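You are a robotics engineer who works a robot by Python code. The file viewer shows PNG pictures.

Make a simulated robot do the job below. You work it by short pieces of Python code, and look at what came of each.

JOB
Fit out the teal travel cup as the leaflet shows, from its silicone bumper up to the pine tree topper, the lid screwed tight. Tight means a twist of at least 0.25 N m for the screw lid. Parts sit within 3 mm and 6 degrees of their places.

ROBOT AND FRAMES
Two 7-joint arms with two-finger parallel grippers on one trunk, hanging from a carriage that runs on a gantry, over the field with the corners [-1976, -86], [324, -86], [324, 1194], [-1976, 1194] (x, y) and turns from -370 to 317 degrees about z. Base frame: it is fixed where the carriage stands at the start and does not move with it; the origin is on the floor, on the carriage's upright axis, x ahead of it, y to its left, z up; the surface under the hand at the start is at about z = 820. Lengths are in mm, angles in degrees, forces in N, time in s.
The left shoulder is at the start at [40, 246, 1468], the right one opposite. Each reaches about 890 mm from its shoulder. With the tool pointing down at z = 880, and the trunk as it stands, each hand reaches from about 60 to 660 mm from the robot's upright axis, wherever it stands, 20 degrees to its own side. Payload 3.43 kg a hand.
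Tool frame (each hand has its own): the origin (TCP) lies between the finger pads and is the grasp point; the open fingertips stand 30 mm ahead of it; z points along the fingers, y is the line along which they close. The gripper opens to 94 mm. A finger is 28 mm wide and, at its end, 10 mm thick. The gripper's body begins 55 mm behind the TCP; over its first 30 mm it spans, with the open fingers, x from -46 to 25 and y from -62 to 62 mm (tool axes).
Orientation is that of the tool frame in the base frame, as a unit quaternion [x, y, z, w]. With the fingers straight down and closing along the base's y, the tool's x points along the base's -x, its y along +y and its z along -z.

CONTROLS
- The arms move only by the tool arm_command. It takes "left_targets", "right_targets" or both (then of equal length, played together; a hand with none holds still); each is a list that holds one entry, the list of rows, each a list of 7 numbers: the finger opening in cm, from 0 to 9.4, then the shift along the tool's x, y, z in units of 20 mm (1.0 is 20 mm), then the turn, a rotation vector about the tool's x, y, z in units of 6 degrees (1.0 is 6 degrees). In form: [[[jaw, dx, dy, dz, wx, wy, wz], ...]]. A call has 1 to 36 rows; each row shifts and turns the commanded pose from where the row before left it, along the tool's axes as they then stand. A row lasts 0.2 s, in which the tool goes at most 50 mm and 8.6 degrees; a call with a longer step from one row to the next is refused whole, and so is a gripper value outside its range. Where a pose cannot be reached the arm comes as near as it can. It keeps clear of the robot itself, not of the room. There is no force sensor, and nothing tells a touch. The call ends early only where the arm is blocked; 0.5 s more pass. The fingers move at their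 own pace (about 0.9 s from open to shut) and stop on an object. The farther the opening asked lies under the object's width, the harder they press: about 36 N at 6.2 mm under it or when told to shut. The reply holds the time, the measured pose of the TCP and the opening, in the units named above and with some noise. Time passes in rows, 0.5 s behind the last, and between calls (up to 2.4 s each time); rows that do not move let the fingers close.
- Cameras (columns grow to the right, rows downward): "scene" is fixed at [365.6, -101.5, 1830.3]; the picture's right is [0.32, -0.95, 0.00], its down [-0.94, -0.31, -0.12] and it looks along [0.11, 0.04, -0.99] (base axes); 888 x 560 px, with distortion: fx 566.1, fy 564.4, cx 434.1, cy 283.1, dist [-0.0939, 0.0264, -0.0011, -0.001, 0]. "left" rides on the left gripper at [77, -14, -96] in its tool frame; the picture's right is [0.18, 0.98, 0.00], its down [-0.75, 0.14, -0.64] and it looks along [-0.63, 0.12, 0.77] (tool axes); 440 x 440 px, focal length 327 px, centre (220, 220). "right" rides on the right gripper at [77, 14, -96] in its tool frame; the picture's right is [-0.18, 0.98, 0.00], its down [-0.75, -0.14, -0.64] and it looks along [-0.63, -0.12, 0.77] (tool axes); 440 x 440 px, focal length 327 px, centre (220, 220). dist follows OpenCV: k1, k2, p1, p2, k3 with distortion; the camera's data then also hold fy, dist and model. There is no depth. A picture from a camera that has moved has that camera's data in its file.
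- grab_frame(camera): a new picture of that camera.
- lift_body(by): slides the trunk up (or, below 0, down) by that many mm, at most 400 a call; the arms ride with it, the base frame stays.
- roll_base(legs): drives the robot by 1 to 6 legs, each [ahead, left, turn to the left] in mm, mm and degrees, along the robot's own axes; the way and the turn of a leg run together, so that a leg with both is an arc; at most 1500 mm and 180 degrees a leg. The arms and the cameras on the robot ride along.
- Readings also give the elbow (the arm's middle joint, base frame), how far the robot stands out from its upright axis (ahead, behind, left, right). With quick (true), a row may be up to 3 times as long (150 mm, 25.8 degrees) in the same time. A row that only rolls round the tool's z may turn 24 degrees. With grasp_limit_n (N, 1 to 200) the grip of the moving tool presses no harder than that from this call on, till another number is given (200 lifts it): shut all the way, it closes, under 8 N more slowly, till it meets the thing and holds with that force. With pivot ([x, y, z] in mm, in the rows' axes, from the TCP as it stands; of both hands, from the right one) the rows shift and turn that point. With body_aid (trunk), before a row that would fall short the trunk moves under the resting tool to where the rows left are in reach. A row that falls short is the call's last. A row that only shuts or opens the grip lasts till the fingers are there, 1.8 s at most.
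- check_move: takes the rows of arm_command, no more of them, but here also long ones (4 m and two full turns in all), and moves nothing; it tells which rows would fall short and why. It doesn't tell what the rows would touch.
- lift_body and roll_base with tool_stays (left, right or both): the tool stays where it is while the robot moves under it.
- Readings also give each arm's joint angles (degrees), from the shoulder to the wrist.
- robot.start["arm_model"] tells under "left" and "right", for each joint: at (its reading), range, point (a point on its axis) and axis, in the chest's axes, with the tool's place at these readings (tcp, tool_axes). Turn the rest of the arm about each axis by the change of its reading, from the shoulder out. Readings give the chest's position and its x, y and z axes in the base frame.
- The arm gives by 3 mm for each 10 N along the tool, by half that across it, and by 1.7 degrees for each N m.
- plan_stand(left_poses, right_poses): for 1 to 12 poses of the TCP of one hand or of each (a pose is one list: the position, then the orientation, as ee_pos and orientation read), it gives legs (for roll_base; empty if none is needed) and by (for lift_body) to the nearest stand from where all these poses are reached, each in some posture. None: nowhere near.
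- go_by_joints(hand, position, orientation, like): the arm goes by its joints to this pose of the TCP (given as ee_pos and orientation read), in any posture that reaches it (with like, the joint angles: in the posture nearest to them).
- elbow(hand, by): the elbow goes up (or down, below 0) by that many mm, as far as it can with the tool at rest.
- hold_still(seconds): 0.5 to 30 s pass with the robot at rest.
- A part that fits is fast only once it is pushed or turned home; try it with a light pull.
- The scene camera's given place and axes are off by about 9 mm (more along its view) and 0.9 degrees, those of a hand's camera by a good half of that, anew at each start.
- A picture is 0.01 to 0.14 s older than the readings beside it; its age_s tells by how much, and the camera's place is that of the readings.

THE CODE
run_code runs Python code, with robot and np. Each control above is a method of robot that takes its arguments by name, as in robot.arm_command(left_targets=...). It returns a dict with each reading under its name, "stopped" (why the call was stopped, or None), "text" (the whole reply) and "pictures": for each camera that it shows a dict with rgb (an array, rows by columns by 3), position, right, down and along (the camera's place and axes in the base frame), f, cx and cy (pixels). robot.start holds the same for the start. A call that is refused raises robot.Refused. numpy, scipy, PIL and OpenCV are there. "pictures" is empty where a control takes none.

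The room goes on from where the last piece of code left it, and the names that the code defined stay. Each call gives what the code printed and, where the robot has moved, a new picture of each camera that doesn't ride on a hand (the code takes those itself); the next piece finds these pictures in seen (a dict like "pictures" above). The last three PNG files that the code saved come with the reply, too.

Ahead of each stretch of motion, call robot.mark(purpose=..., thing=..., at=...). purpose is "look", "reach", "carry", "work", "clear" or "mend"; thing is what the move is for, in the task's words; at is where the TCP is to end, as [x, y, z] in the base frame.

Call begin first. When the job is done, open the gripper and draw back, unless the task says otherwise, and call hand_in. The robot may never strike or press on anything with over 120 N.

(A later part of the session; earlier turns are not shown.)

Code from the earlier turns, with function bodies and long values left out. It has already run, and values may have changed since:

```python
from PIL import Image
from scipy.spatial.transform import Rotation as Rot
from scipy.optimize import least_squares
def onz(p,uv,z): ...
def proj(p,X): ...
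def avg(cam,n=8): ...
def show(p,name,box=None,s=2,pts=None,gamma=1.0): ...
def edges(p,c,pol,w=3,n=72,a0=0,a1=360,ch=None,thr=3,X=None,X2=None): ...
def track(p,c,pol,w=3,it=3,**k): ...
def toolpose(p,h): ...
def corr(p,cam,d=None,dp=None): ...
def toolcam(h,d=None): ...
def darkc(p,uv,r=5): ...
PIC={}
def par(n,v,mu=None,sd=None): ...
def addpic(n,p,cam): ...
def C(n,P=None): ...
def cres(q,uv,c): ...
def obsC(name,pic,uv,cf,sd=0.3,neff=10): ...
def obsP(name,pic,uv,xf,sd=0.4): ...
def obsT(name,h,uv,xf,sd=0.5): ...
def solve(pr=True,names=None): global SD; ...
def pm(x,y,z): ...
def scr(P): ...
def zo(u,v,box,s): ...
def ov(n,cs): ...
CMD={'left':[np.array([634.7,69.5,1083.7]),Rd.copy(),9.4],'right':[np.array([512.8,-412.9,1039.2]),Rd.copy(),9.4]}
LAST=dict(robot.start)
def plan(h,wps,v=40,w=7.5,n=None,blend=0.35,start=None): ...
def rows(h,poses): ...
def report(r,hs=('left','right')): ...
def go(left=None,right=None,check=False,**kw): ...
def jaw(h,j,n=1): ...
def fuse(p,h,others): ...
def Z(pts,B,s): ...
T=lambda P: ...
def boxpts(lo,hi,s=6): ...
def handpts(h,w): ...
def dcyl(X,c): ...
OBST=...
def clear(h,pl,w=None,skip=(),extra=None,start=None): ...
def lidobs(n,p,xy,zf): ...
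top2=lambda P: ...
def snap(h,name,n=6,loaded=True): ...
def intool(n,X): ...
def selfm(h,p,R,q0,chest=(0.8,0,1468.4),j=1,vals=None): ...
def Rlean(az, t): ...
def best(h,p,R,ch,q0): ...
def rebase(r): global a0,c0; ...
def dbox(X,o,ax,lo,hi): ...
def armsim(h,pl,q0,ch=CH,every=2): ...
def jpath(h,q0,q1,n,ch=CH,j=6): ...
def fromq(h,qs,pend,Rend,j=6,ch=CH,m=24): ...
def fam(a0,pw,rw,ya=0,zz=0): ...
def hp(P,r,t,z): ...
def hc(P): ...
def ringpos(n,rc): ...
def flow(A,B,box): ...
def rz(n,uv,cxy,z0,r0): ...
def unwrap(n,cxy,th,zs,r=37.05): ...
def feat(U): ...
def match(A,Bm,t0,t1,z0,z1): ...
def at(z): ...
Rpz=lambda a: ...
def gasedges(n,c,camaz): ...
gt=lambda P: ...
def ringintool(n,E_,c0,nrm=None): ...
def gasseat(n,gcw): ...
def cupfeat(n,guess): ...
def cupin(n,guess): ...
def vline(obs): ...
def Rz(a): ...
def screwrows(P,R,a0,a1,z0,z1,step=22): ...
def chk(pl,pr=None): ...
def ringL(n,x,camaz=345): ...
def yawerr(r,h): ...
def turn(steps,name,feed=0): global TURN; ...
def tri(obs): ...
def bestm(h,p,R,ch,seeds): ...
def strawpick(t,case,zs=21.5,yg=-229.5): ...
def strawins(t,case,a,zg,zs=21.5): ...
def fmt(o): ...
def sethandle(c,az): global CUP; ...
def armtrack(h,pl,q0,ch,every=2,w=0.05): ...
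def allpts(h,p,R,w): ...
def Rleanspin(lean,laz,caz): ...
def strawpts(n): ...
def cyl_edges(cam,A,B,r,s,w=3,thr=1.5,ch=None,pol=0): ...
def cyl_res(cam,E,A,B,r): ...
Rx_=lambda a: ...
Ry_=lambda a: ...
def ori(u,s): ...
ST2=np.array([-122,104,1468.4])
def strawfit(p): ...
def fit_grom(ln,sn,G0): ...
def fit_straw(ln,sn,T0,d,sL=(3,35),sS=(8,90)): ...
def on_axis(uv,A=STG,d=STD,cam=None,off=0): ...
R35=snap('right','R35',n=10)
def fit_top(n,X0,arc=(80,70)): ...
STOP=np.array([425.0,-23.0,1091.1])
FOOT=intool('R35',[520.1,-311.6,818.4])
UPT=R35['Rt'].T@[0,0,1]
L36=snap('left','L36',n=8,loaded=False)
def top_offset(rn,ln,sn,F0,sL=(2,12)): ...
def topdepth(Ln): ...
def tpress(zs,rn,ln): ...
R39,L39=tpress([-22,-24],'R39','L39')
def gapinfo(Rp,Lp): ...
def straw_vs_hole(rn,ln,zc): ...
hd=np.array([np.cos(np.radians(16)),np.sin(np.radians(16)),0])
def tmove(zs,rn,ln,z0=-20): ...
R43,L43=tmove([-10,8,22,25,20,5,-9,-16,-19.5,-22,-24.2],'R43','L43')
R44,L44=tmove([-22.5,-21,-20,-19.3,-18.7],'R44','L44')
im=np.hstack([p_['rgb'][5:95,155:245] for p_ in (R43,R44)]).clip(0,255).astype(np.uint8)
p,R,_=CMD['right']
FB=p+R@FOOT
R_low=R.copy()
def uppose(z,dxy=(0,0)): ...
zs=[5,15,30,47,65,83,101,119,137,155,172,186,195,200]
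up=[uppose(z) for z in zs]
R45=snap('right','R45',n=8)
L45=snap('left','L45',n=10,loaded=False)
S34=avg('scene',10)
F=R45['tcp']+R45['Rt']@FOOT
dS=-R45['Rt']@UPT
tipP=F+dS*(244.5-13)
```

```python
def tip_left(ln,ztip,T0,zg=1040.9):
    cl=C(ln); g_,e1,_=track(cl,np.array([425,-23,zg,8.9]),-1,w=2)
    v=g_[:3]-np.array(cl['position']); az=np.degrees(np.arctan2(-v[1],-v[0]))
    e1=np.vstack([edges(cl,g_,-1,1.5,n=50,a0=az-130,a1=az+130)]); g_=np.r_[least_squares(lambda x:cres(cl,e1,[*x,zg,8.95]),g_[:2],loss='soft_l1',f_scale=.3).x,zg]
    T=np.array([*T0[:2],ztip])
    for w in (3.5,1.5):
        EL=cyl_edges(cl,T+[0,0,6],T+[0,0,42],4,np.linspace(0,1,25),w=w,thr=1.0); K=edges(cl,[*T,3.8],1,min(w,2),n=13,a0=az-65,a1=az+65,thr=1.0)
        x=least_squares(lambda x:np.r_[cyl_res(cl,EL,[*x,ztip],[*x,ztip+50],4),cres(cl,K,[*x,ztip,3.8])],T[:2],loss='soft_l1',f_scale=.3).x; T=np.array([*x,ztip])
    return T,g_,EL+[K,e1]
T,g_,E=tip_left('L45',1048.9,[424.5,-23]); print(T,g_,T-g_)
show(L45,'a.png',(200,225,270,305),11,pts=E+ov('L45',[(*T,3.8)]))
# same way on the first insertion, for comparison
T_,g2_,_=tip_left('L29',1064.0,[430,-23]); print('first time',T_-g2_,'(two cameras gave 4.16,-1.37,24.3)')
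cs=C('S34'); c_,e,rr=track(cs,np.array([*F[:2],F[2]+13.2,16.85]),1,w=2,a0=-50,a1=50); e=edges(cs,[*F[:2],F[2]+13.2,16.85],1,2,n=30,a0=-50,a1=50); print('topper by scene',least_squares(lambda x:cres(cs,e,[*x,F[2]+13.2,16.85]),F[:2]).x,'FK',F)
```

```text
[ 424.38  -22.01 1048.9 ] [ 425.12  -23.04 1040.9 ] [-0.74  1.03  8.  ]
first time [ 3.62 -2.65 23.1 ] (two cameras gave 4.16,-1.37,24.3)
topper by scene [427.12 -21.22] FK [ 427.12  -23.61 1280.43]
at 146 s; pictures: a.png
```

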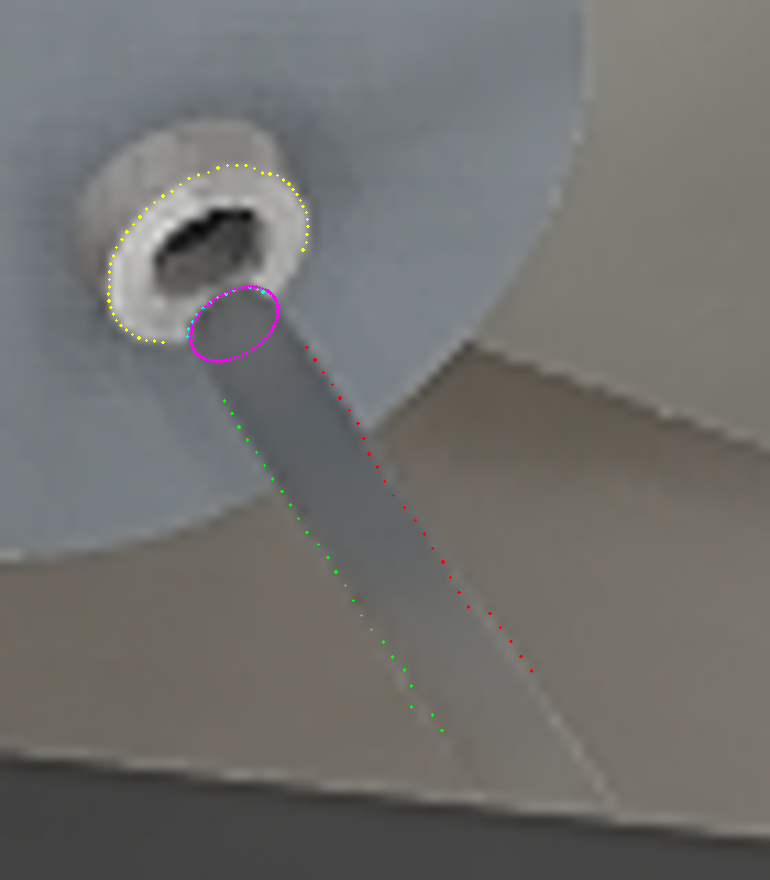

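```python
DXY=np.array([0.7,-1.0])
r=go(right=[uppose(198,DXY),uppose(195,DXY)])
R46=snap('right','R46',n=6); L46=snap('left','L46',n=10,loaded=False)
F=R46['tcp']+R46['Rt']@FOOT; dS=-R46['Rt']@UPT; tipP=F+dS*(244.5-13); print('tip by FK',tipP)
T,g_,E=tip_left('L46',tipP[2],[425,-23]); print(T-g_)
show(L46,'a.png',(200,225,270,305),11,pts=E+ov('L46',[(*T,3.8)]))
```

```text
right p [ 414.9  -23.9 1308.7] err [1.05 0.52 3.84] rot err [-0.27  0.28  0.58] w 32.0 q [25.0, -7.1, -10.0, 121.6, -37.2, -110.4, 45.6] elb [86.7, -98.1, 1174.1]
t 147.0 stopped None chest [-121.0, 100.2, 1466.2]
R46 tcp [ 414.97  -24.01 1308.42] minus cmd [1.12 0.41 3.56]
L46 tcp [ 487.27   88.36 1139.69] minus cmd [-0.17  0.51  0.39]
tip by FK [ 426.26  -24.86 1044.19]
Traceback (most recent call last):
  File "code155", line 8, in <lambda>
    x=least_squares(lambda x:np.r_[cyl_res(cl,EL,[*x,ztip],[*x,ztip+50],4),cres(cl,K,[*x,ztip,3.8])],T[:2],loss='soft_l1',f_scale=.3).x; T=np.array([*x,ztip])
                                                                           ~~~~^^^^^^^^^^^^^^^^^^^^
  File "code8", line 15, in cres
    X=onz(q,uv,c[2]); v=X[:,:2]-np.array(c[:2]); v/=np.linalg.norm(v,axis=1)[:,None]
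  File "code3", line 17, in onz
    d=rays(p,uv); o=np.array(p['position'],float)
  File "code3", line 13, in rays
    n=cv2.undistortPoints(uv,K,D).reshape(-1,2)
      ~~~~~~~~~~~~~~~~~~~^^^^^^^^
cv2.error: OpenCV(4.12.0) /io/opencv/modules/calib3d/src/undistort.dispatch.cpp:347: error: (-215:Assertion failed) CV_IS_MAT(_src) && CV_IS_MAT(_dst) && (_src->rows == 1 || _src->cols == 1) && (_dst->rows == 1 || _dst->cols == 1) && _src->cols + _src->rows - 1 == _dst->rows + _dst->cols - 1 && (CV_MAT_TYPE(_src->type) == CV_32FC2 || CV_MAT_TYPE(_src->type) == CV_64FC2) && (CV_MAT_TYPE(_dst->type) == CV_32FC2 || CV_MAT_TYPE(_dst->type) == CV_64FC2) in function 'cvUndistortPointsInternal'
at 147 s; pictures: scene
```

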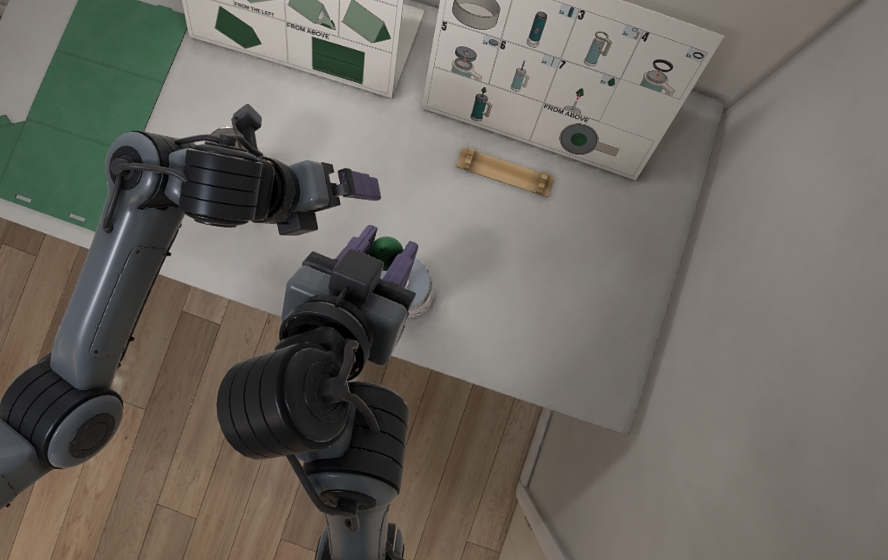

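```python
cl=C('L46'); T=np.array([425.1,-23.0,1044.2]); v=T-np.array(cl['position']); az=np.degrees(np.arctan2(-v[1],-v[0]))
for w in (2.5,1.5):
    EL=cyl_edges(cl,T+[0,0,8],T+[0,0,42],4,np.linspace(0,1,25),w=w,thr=1.0); K=edges(cl,[*T,3.8],-1,1.8,n=13,a0=az-60,a1=az+60,thr=1.0)
    x=least_squares(lambda x:np.r_[cyl_res(cl,EL,[*x,T[2]],[*x,T[2]+50],4),cres(cl,K,[*x,T[2],3.8]) if len(K) else []],T[:2],loss='soft_l1',f_scale=.3).x; T[:2]=x
print(T-[425.12,-23.04,1040.9],len(K))
im=np.hstack([PIC[n][0]['rgb'][228:278,202:252] for n in ('L30','L46')]).clip(0,255).astype(np.uint8); Image.fromarray(im).resize((1400,700),Image.BICUBIC).save('a.png')
```

```text
[-0.48 -0.17  3.3 ] 11
at 147 s; pictures: a.png
```

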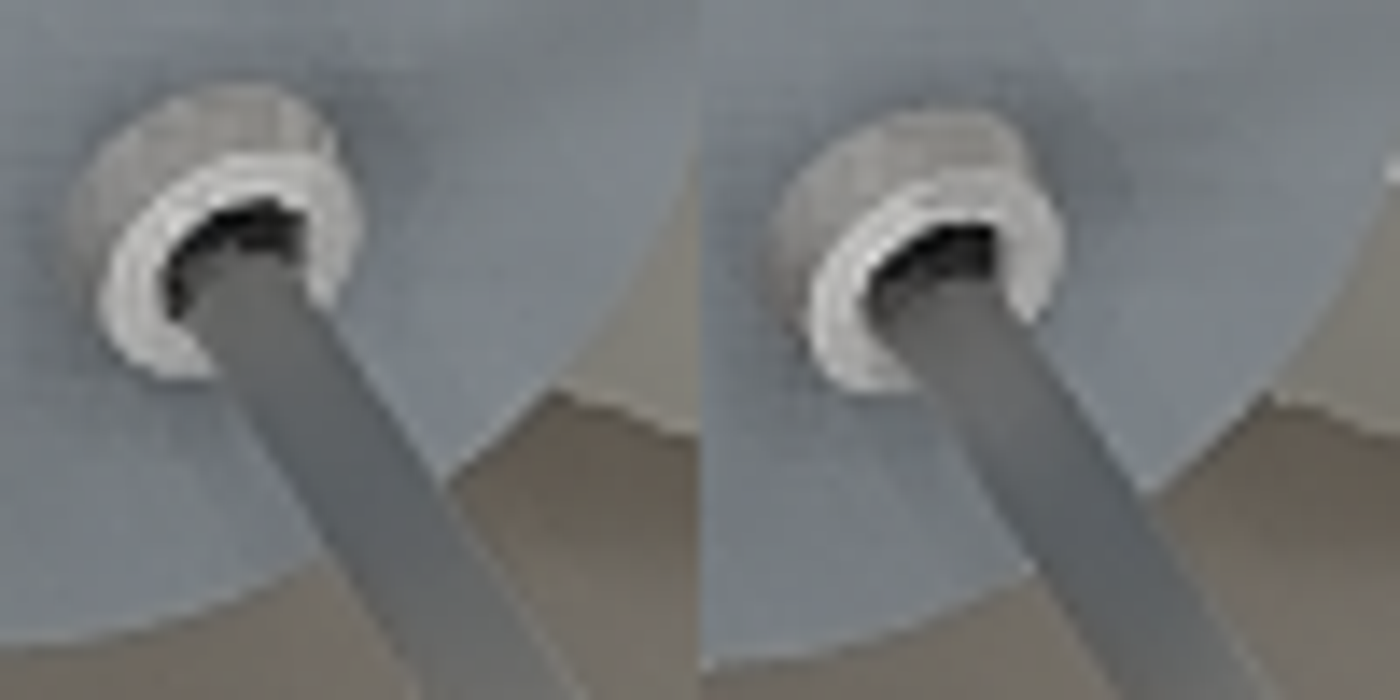

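```python
DXY=np.array([1.0,-1.0])
r=go(right=[uppose(192.5,DXY),uppose(189,DXY),uppose(185,DXY)])
R47=snap('right','R47',n=6); L47=snap('left','L47',n=8,loaded=False)
print('topper shift in hand',np.round(flow(R45,R47,(185,150,255,250))[0],2),'collar',np.round(flow(R45,R47,(170,20,230,80))[0],2))
im=np.hstack([PIC[n][0]['rgb'][228:278,202:252] for n in ('L31','L47')]).clip(0,255).astype(np.uint8); Image.fromarray(im).resize((1400,700),Image.BICUBIC).save('a.png')
```

```text
right p [ 414.6  -22.2 1298.7] err [0.45 2.22 3.84] rot err [-0.23  0.28  0.47] w 32.0 q [24.0, -5.8, -10.8, 121.2, -37.4, -108.8, 47.2] elb [87.7, -102.9, 1172.9]
t 147.9 stopped None chest [-121.0, 100.2, 1466.2]
R47 tcp [ 415.68  -22.44 1297.93] minus cmd [1.53 1.98 3.07]
L47 tcp [ 487.24   88.36 1139.63] minus cmd [-0.21  0.51  0.33]
topper shift in hand [-0.02  0.01] collar [-0.1   0.01]
at 148 s; pictures: scene, a.png
```

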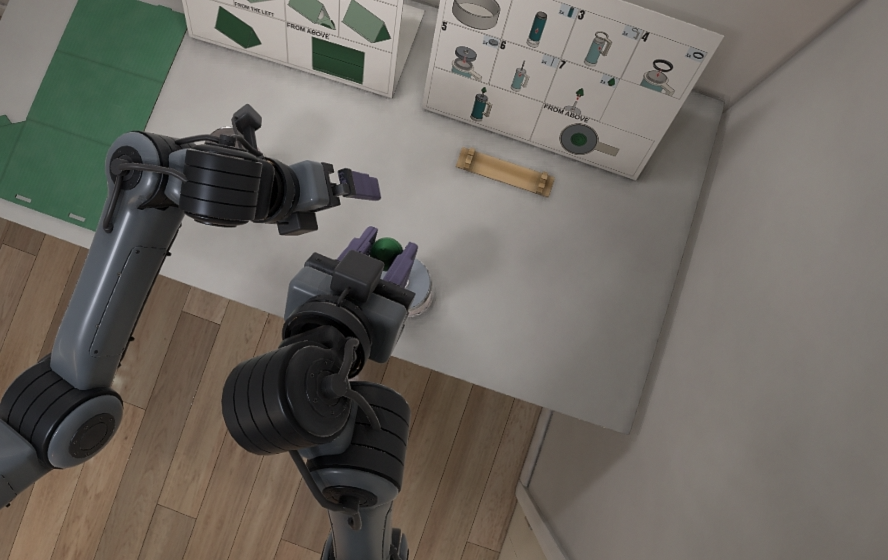

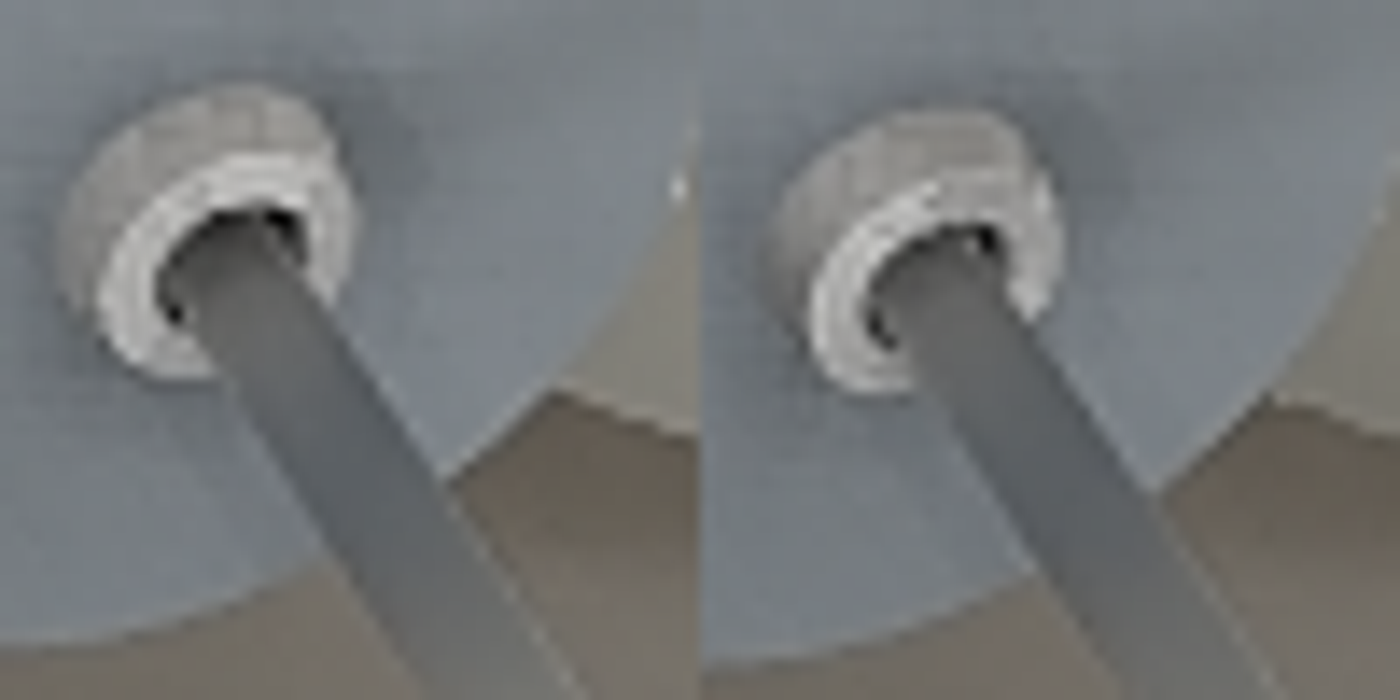

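```python
zs=[178,165,148,130,112,94,76,58,41,26,14,6,1.5]
dn=[uppose(z,DXY*z/185) for z in zs]+[uppose(z,-hd[:2]*0.18*(-1.3-z)) for z in (-1.5,-3.7,-5.7)]
r=go(right=dn)
R48=snap('right','R48',n=8); L48=snap('left','L48',n=6,loaded=False)
print('foot by FK minus straw top',R48['tcp']+R48['Rt']@FOOT-STOP); gapinfo(R48,L48)
im=np.hstack([p_['rgb'][5:95,155:245] for p_ in (R39,R48)]).clip(0,255).astype(np.uint8); Image.fromarray(im).resize((1440,720),Image.BICUBIC).save('a.png')
```

```text
right p [ 415.4  -27.3 1110.6] err [2.51 0.44 6.44] rot err [0.03 0.19 0.54] w 32.0 q [10.1, 16.1, -16.8, 111.2, -42.1, -67.6, 50.9] elb [5.4, -231.5, 1149.3]
t 151.3 stopped None chest [-121.3, 100.9, 1467.6]
R48 tcp [ 415.47  -26.78 1111.  ] minus cmd [2.58 0.95 6.85]
L48 tcp [ 487.45   88.29 1139.83] minus cmd [0.   0.44 0.53]
foot by FK minus straw top [  1.75  -0.16 -12.77]
grommet shift in right picture vs pressed [-0.71  0.25] lid edge [0.13 1.51] | left: body [-0.13 -0.05] room [-0.49  0.02]
at 151 s; pictures: scene, a.png
```

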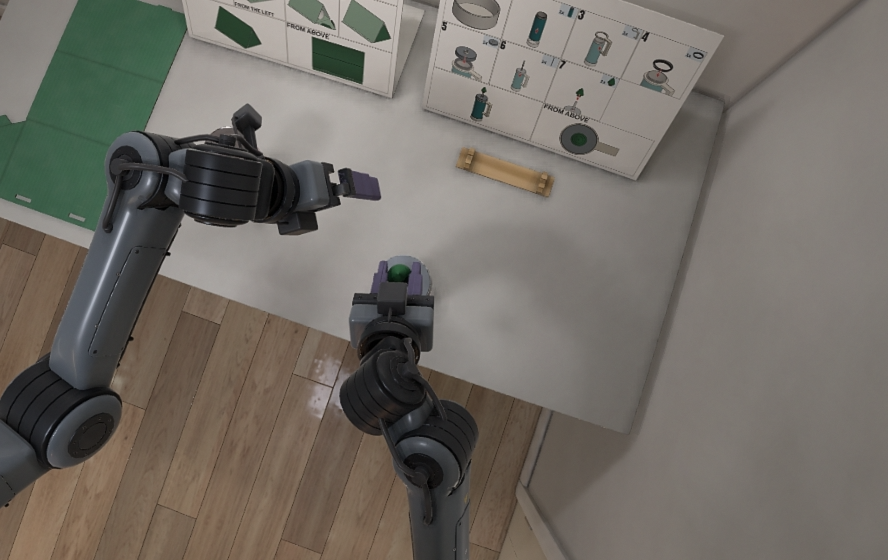

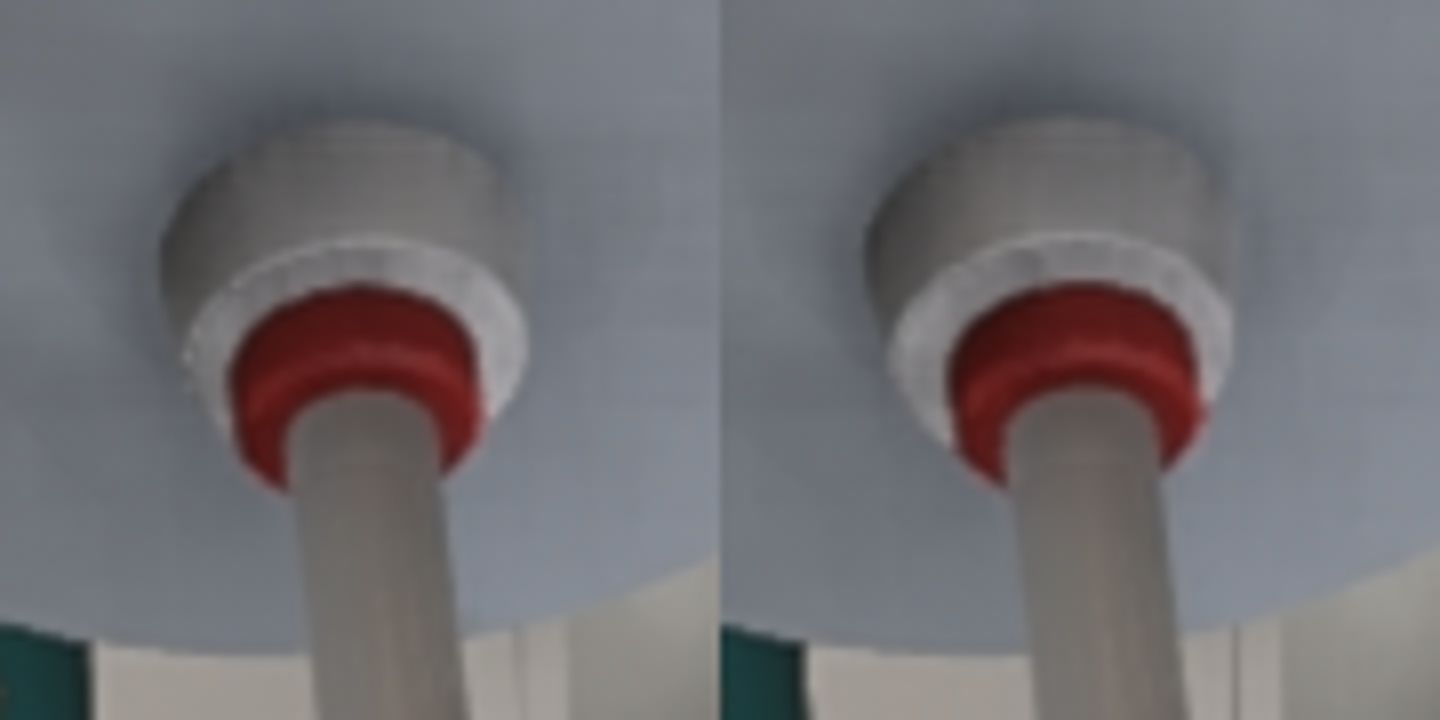

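```python
r=go(right=[uppose(z,-hd[:2]*0.18*max(0,-1.3-z)) for z in (-4.2,-3,-2.2,-1.5,-0.8)])
R49=snap('right','R49',n=8); L49=snap('left','L49',n=6,loaded=False)
print('foot by FK minus straw top',R49['tcp']+R49['Rt']@FOOT-STOP); gapinfo(R49,L49)
print('grommet vs pressed',np.round(flow(R48,R49,(165,5,235,42))[0],2))
im=np.hstack([p_['rgb'][5:95,155:245] for p_ in (R48,R49)]).clip(0,255).astype(np.uint8); Image.fromarray(im).resize((1440,720),Image.BICUBIC).save('a.png')
```

```text
right p [ 413.8  -26.5 1112. ] err [0.15 1.02 2.94] rot err [0.04 0.34 0.78] w 32.0 q [10.1, 15.3, -16.0, 111.4, -43.5, -68.2, 51.1] elb [4.1, -224.7, 1150.2]
t 152.4 stopped None chest [-121.4, 100.9, 1467.4]
R49 tcp [ 413.62  -27.25 1111.8 ] minus cmd [-0.03  0.27  2.74]
L49 tcp [ 487.31   88.36 1139.76] minus cmd [-0.13  0.51  0.46]
foot by FK minus straw top [ -0.21  -0.73 -12.03]
grommet shift in right picture vs pressed [-0.28 -1.54] lid edge [0.44 2.75] | left: body [-0.08  0.02] room [-0.18 -0.01]
grommet vs pressed [ 0.53 -1.34]
at 152 s; pictures: scene, a.png
```

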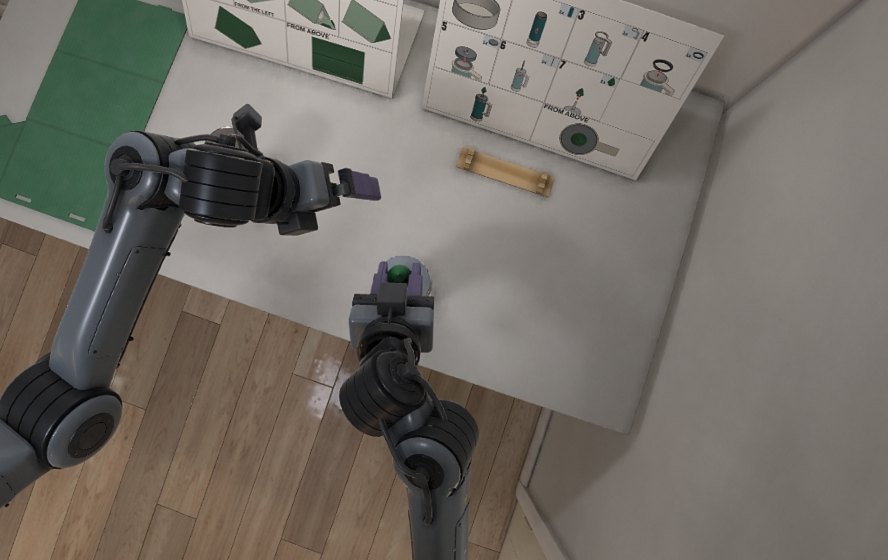

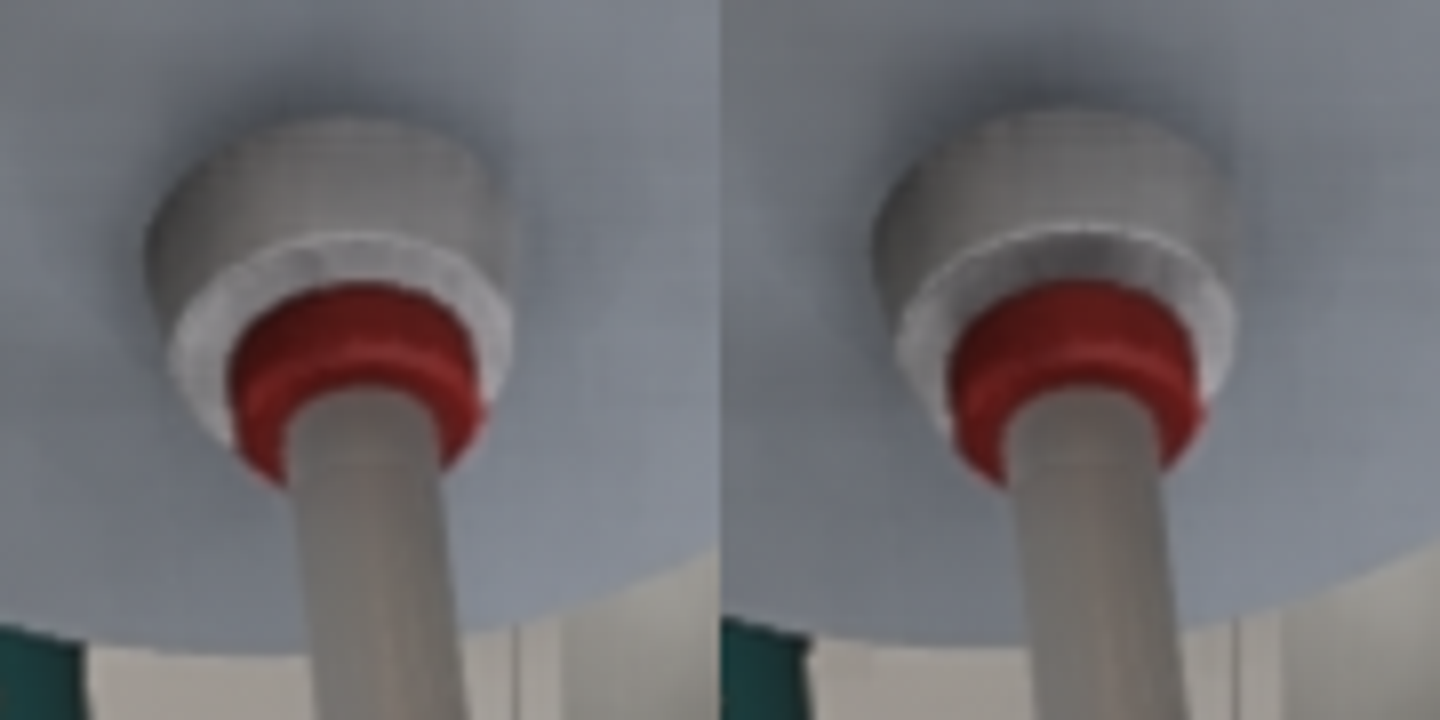

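```python
p,R,_=CMD['right']; Rt=R49['Rt']; tcp=R49['tcp']; F=tcp+Rt@FOOT
corner=tcp+Rt@np.array([-14,0,30.]); print('corner ahead of axis',(corner-F)@hd,'above foot',corner[2]-F[2],'foot',F)
dz=(1058.8-(1078.1+0.8))-(corner[2]-F[2]); df=6.5-(corner-F)@hd; print(df,dz)
AX=F[:2]; zF=F[2]-0.8
def topper_d(X): return np.minimum.reduce([dcyl(X,(*AX,8.9,zF,zF+13)),dcyl(X,(*AX,17,zF+12.6,zF+16)),dcyl(X,(*AX,14,zF+16,zF+28)),dcyl(X,(*AX,9.5,zF+28,zF+48))])
def collar_d(X): return np.minimum.reduce([dcyl(X,(*AX,6.6,zF-37.2,zF-33.5)),dcyl(X,(*AX,9,zF-44,zF-37.1)),dcyl(X,(*AX,38.8,zF-60,zF-43.6))])
def fing(w):
    g=w/2; f=np.vstack([boxpts((-14,g,8),(14,g+10,30),1.5),boxpts((-14,g,-40),(14,g+17,8),2),boxpts((-14,g-3,-40),(-11,g,12),1.5),boxpts((11,g-3,-40),(14,g,12),1.5)]); return np.vstack([f,f*[1,-1,1],handpts('right',w)['body'],handpts('right',w)['cam']])
tg=tcp+hd*df+[0,0,dz]
for w in (46,20,7):
    X=fing(w)@Rt.T+tg; print(w,'topper',topper_d(X).min().round(1),'collar/lid',collar_d(X).min().round(1),'handle',OBST['handle'](X).min().round(1))
print('on the way',min(topper_d(fing(48)@Rt.T+tcp+(tg-tcp)*u).min() for u in np.linspace(0,1,10)))
pS=p+hd*df+[0,0,dz+0.8]
pl=plan('right',[(pS,R,4.8)],v=16); go(right=pl,check=True)
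```

```text
corner ahead of axis 18.69965614967577 above foot 19.622629308573323 foot [ 424.79  -23.73 1079.07]
-12.199656149675771 -39.72262930857323
46 topper 10.7 collar/lid 5.6 handle 22.3
20 topper 3.2 collar/lid 5.7 handle 22.3
7 topper 1.5 collar/lid 2.4 handle 22.3
on the way 3.9103703521222606
5 every row is in reach
at 152 s; pictures: scene
```

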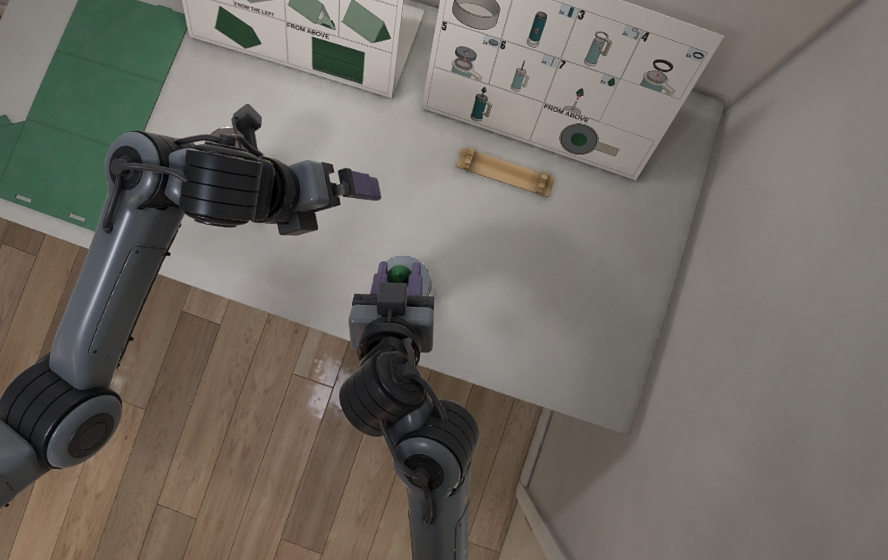

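```python
robot.mark(purpose='mend',thing='straw',at=tg.tolist())
pl=plan('right',[(pS,R,4.8)],v=16); pl[-1]=(pl[-1][0],R,2.4)
r=go(right=jaw('right',4.8)+pl)
R50=snap('right','R50',n=8); L50=snap('left','L50',n=8,loaded=False)
cn=R50['tcp']+R50['Rt']@np.array([-14,0,30.]); print('corner',cn,'ahead of axis',(cn[:2]-AX)@hd[:2])
show(R50,'a.png',(100,60,330,300),4,gamma=.7); show(L50,'b.png',(180,210,290,315),9,gamma=.8)
```

```text
right p [ 403.1  -30.5 1073.3] err [1.18 0.38 3.16] rot err [-0.    0.44  0.53] w 23.7 q [8.2, 22.8, -24.0, 110.2, -31.0, -62.2, 49.0] elb [-6.2, -268.4, 1155.3]
t 155.1 stopped None chest [-121.4, 100.9, 1467.1]
R50 tcp [ 402.94  -30.71 1073.31] minus cmd [1.01 0.18 3.17]
L50 tcp [ 487.31   88.43 1139.69] minus cmd [-0.13  0.58  0.39]
corner [ 432.06  -22.04 1060.17] ahead of axis 7.4578814785187
at 155 s; pictures: scene, a.png, b.png
```

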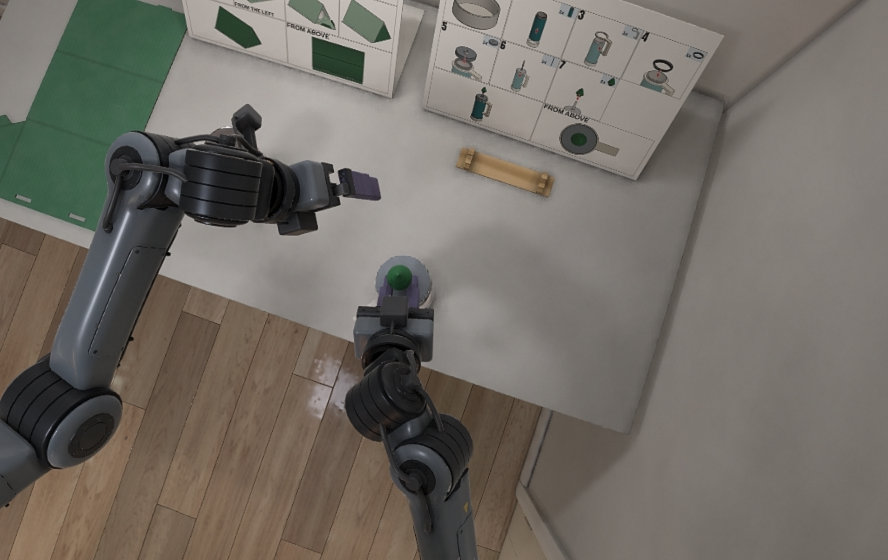

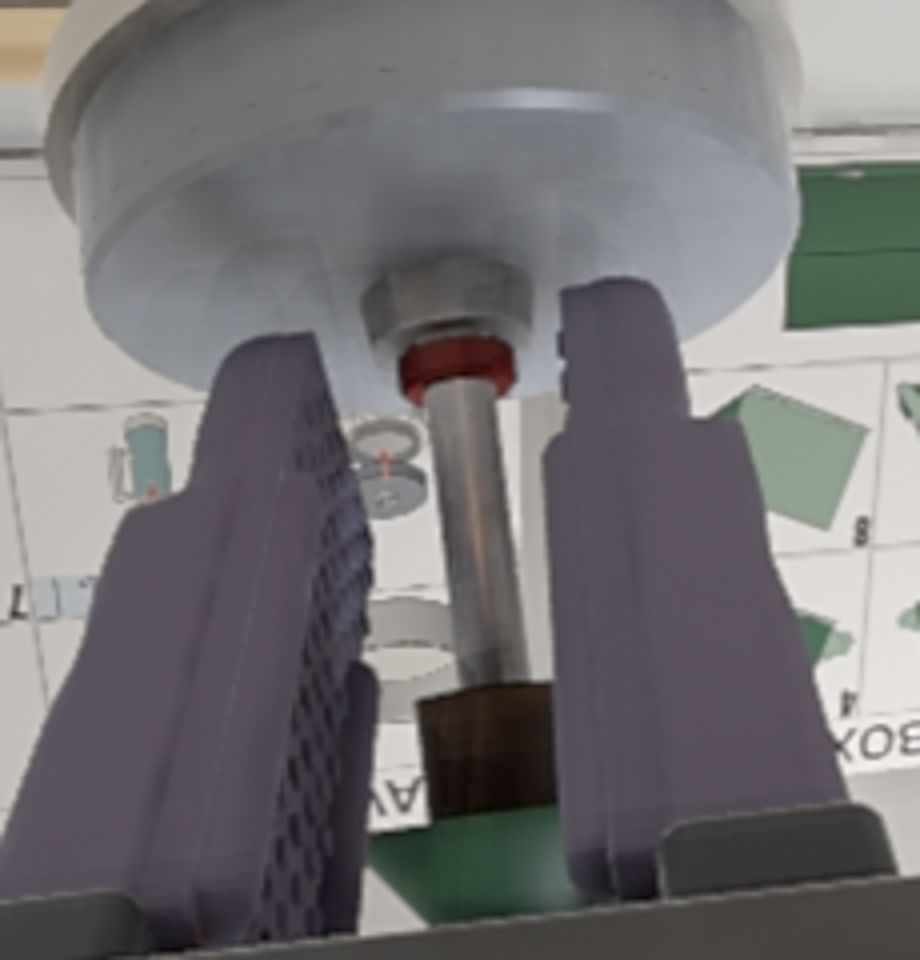

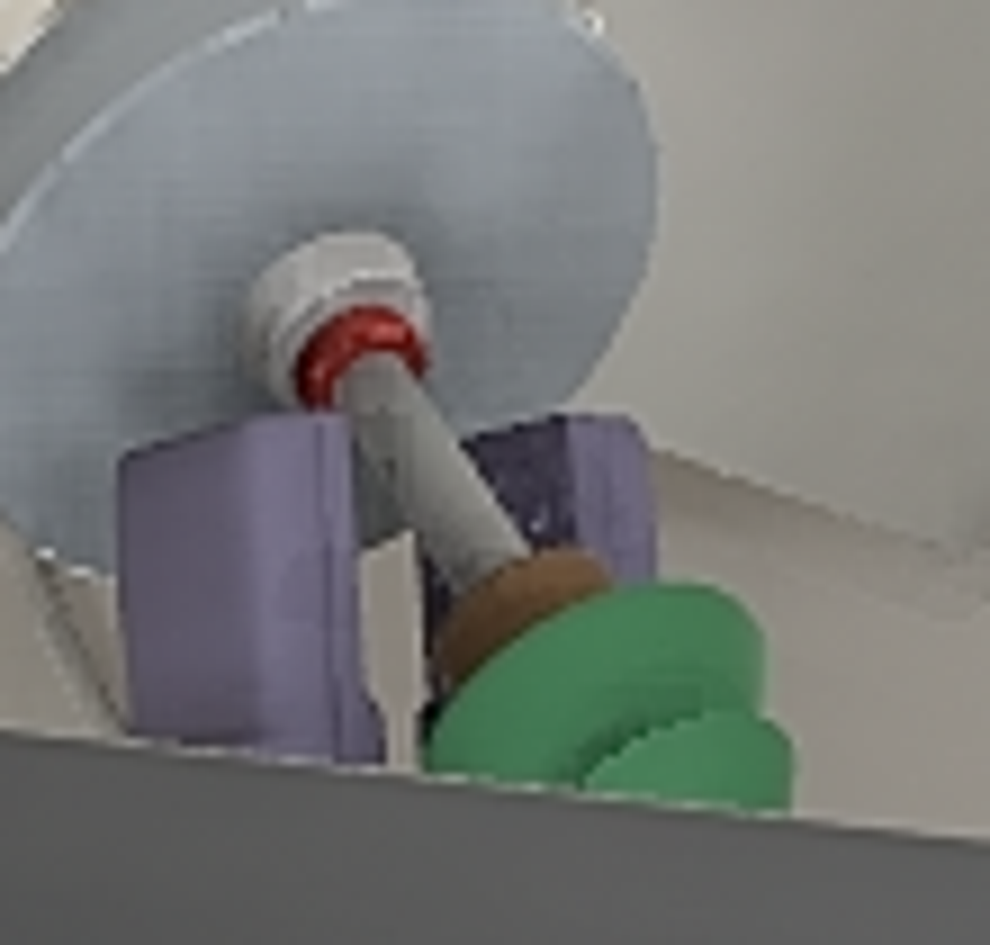

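```python
R50=snap('right','R50',n=16); L50=snap('left','L50',n=16,loaded=False)
im=np.hstack([PIC[n][0]['rgb'][230:266,202:238] for n in ('L35','L48','L49','L50')]).clip(0,255).astype(np.uint8); Image.fromarray(im).resize((1440,360),Image.BICUBIC).save('a.png')
show(R50,'b.png',(180,115,245,175),14,gamma=.55)
def collar_left(n):
    a=PIC[n][0]['rgb']; m=np.clip(a[...,0]-a[...,1]*1.4,0,None)[235:270,205:240]; m=np.clip(m/25,0,1); vv,uu=np.mgrid[235:270,205:240]
    c=C(n); v=np.array([425,-23,1041.])-np.array(c['position']); az=np.degrees(np.arctan2(-v[1],-v[0]))
    q=dict(c); q['rgb']=np.repeat(np.clip(a[...,0]-a[...,1],0,None)[...,None],3,2)
    e=edges(q,[425.1,-23,1041.3,6.5],-1,2,n=24,a0=az-75,a1=az+75,thr=2)
    eg=edges(c,[425.1,-23,1034.4,8.95],-1,2,n=24,a0=az-70,a1=az+70,thr=2)
    g=least_squares(lambda x:cres(c,eg,[*x,1034.4,8.95]),[425.1,-23],loss='soft_l1',f_scale=.3).x
    lat=np.array([-v[1],v[0]])/np.linalg.norm(v[:2])
    f=least_squares(lambda x:cres(c,e,[*(g+lat*x[0]),x[1],6.5]),[0,1041],loss='soft_l1',f_scale=.3).x
    print(n,'grommet',g.round(2),'collar sideways %.2f, underside z %.2f'%tuple(f))
for n in ('L33','L34','L35','L36','L37','L38','L39','L41','L42','L43','L44','L48','L49','L50'): collar_left(n)
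```

```text
R50 tcp [ 402.94  -30.71 1073.31] minus cmd [1.01 0.18 3.17]
L50 tcp [ 487.31   88.43 1139.69] minus cmd [-0.13  0.58  0.39]
L33 grommet [426.28 -21.88] collar sideways -0.08, underside z 1041.97
L34 grommet [426.3 -23.9] collar sideways -0.11, underside z 1041.74
L35 grommet [425.3  -23.28] collar sideways -0.29, underside z 1042.18
L36 grommet [425.24 -23.24] collar sideways -0.09, underside z 1042.03
L37 grommet [425.45 -23.3 ] collar sideways -0.22, underside z 1042.11
L38 grommet [425.35 -23.2 ] collar sideways 0.13, underside z 1041.95
L39 grommet [426.09 -23.02] collar sideways 0.20, underside z 1041.85
L41 grommet [426.29 -22.69] collar sideways 0.41, underside z 1041.79
L42 grommet [425.44 -23.24] collar sideways 0.06, underside z 1043.64
L43 grommet [425.36 -22.92] collar sideways -0.26, underside z 1042.10
L44 grommet [425.46 -23.16] collar sideways -0.17, underside z 1043.58
L48 grommet [425.19 -22.85] collar sideways 0.59, underside z 1041.37
L49 grommet [425.05 -22.95] collar sideways -0.28, underside z 1043.35
L50 grommet [425.45 -23.38] collar sideways -0.06, underside z 1043.14
at 155 s; pictures: a.png, b.png
```

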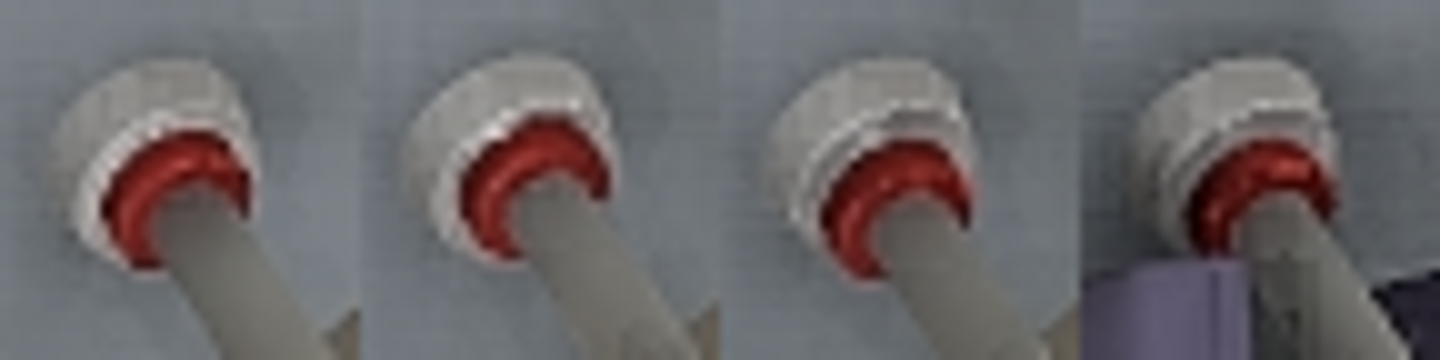

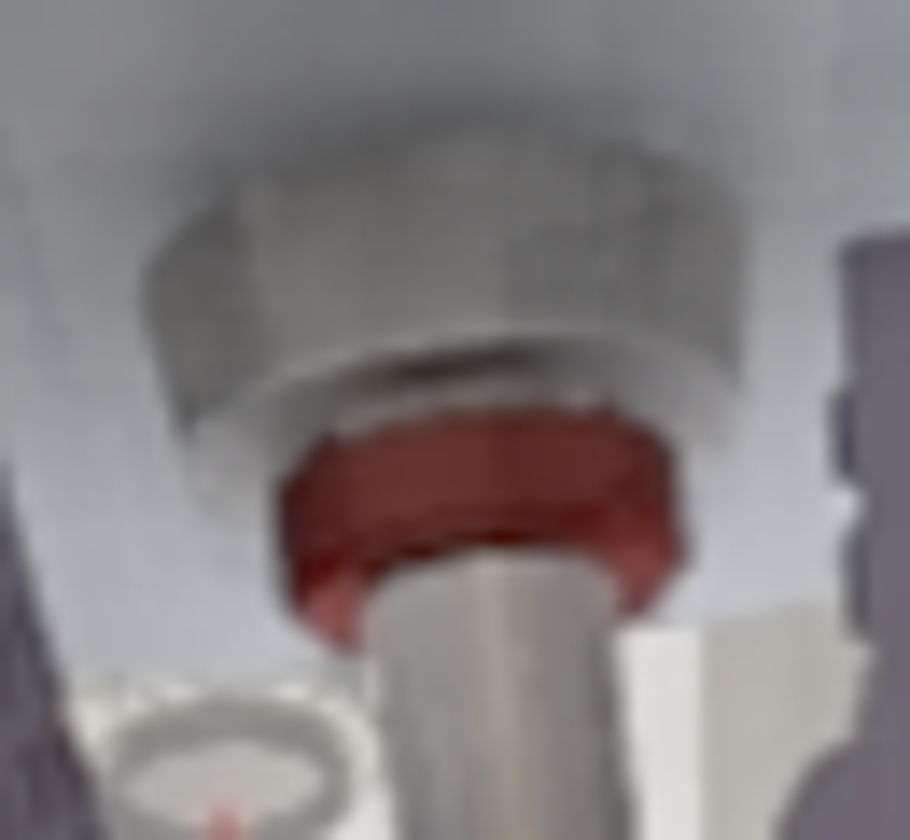

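```python
cr=C('R50'); X0=np.array([425.3,-23.2,0]); lat=np.array([-hd[1],hd[0],0]); x=[0,0,4]
for w in (3,1.5):
    E=cyl_edges(cr,X0+lat*x[0]+[0,0,1052],X0+lat*x[1]+[0,0,1074],4,np.linspace(0,1,20),w=w,pol=1)
    x=least_squares(lambda x:cyl_res(cr,E,X0+lat*x[0]+[0,0,1052],X0+lat*x[1]+[0,0,1074],x[2]),x,loss='soft_l1',f_scale=.1).x
print(x,'in tool',intool('R50',[X0+lat*x[0]+[0,0,1052],X0+lat*x[1]+[0,0,1074]]))
cor=np.array([[-14,11.85,30],[-14,-11.85,30],[14,11.85,30],[-14,21.85,30]])@R50['Rt'].T+R50['tcp']
show(L50,'b.png',(185,240,275,300),14,pts=[proj(C('L50'),cor)],gamma=.8)
cl=C('L50')
for uv in ((350,414),(567,417)):
    print(onz(cl,[zo(*uv,(180,210),9)],1060.2))
print(cor)
```

```text
[-0.8  -0.79  3.86] in tool [[ -3.48   0.01  31.58]
 [-18.08   0.03  15.13]]
[[ 428.45   -9.21 1060.2 ]]
[[ 435.48  -32.75 1060.2 ]]
[[ 428.68  -10.68 1060.18]
 [ 435.44  -33.39 1060.16]
 [ 408.6   -16.63 1041.59]
 [ 425.83   -1.09 1060.19]]
at 155 s; pictures: b.png
```

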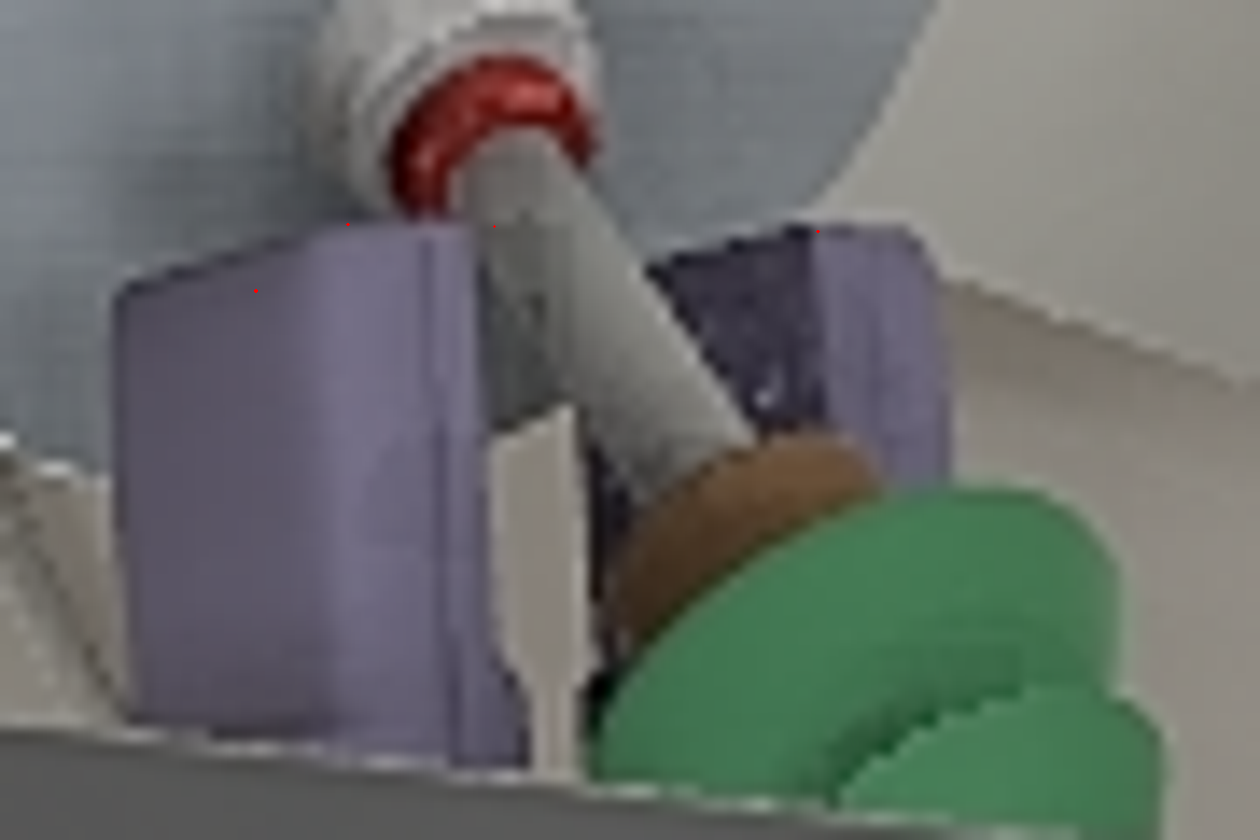

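```python
p,R,_=CMD['right']; pB=p+[0,0,-0.3]
r=go(right=[(p,R,0.0)],grasp_limit_n=25)
R51=snap('right','R51',n=6); print('shift on shutting',np.round(flow(R50,R51,(130,65,290,125))[0],2))
if 6<LAST['right_gripper_width']<8.5:
    r=go(right=[(pB+[0,0,z]-hd*0.18*max(0,-1-z),R,0) for z in (6,18,26,24,14,5,0.5,-2.5,-5)])
    R52=snap('right','R52',n=8); L52=snap('left','L52',n=8,loaded=False)
    print('lid vs before',np.round(flow(R51,R52,(130,65,290,125))[0],2),'left body',np.round(flow(L36,L52,(140,135,205,195))[0],2),'room',np.round(flow(L36,L52,(320,60,440,200))[0],2))
    im=np.hstack([(p_['rgb'][100:290,160:280].clip(0,255)/255)**.6*255 for p_ in (R51,R52)]).astype(np.uint8); Image.fromarray(im).resize((1200,950),Image.BICUBIC).save('a.png')
    show(L52,'b.png',(180,210,290,315),8,gamma=.8)
```

```text
right p [ 401.7  -32.  1073.9] err [-0.22 -1.12  3.76] rot err [0.05 0.34 0.42] w 6.6 q [8.2, 22.7, -23.8, 110.2, -31.3, -62.3, 49.0] elb [-8.1, -262.0, 1158.3]
t 156.3 stopped None chest [-121.4, 100.9, 1467.1]
R51 tcp [ 402.33  -31.16 1073.18] minus cmd [ 0.41 -0.28  3.05]
shift on shutting [-0.4  -2.17]
right p [ 402.2  -30.4 1071.8] err [0.97 0.68 6.96] rot err [0.01 0.08 0.64] w 6.6 q [8.0, 23.1, -24.4, 110.1, -29.9, -61.7, 48.3] elb [-6.3, -265.2, 1160.9]
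t 158.3 stopped None chest [-121.2, 100.9, 1467.2]
R52 tcp [ 402.73  -31.06 1070.94] minus cmd [1.5  0.02 6.11]
L52 tcp [ 487.52   88.29 1139.89] minus cmd [0.07 0.44 0.59]
lid vs before [0.12 5.21] left body [-0.27  0.06] room [-0.39  0.02]
at 158 s; pictures: scene, a.png, b.png
```

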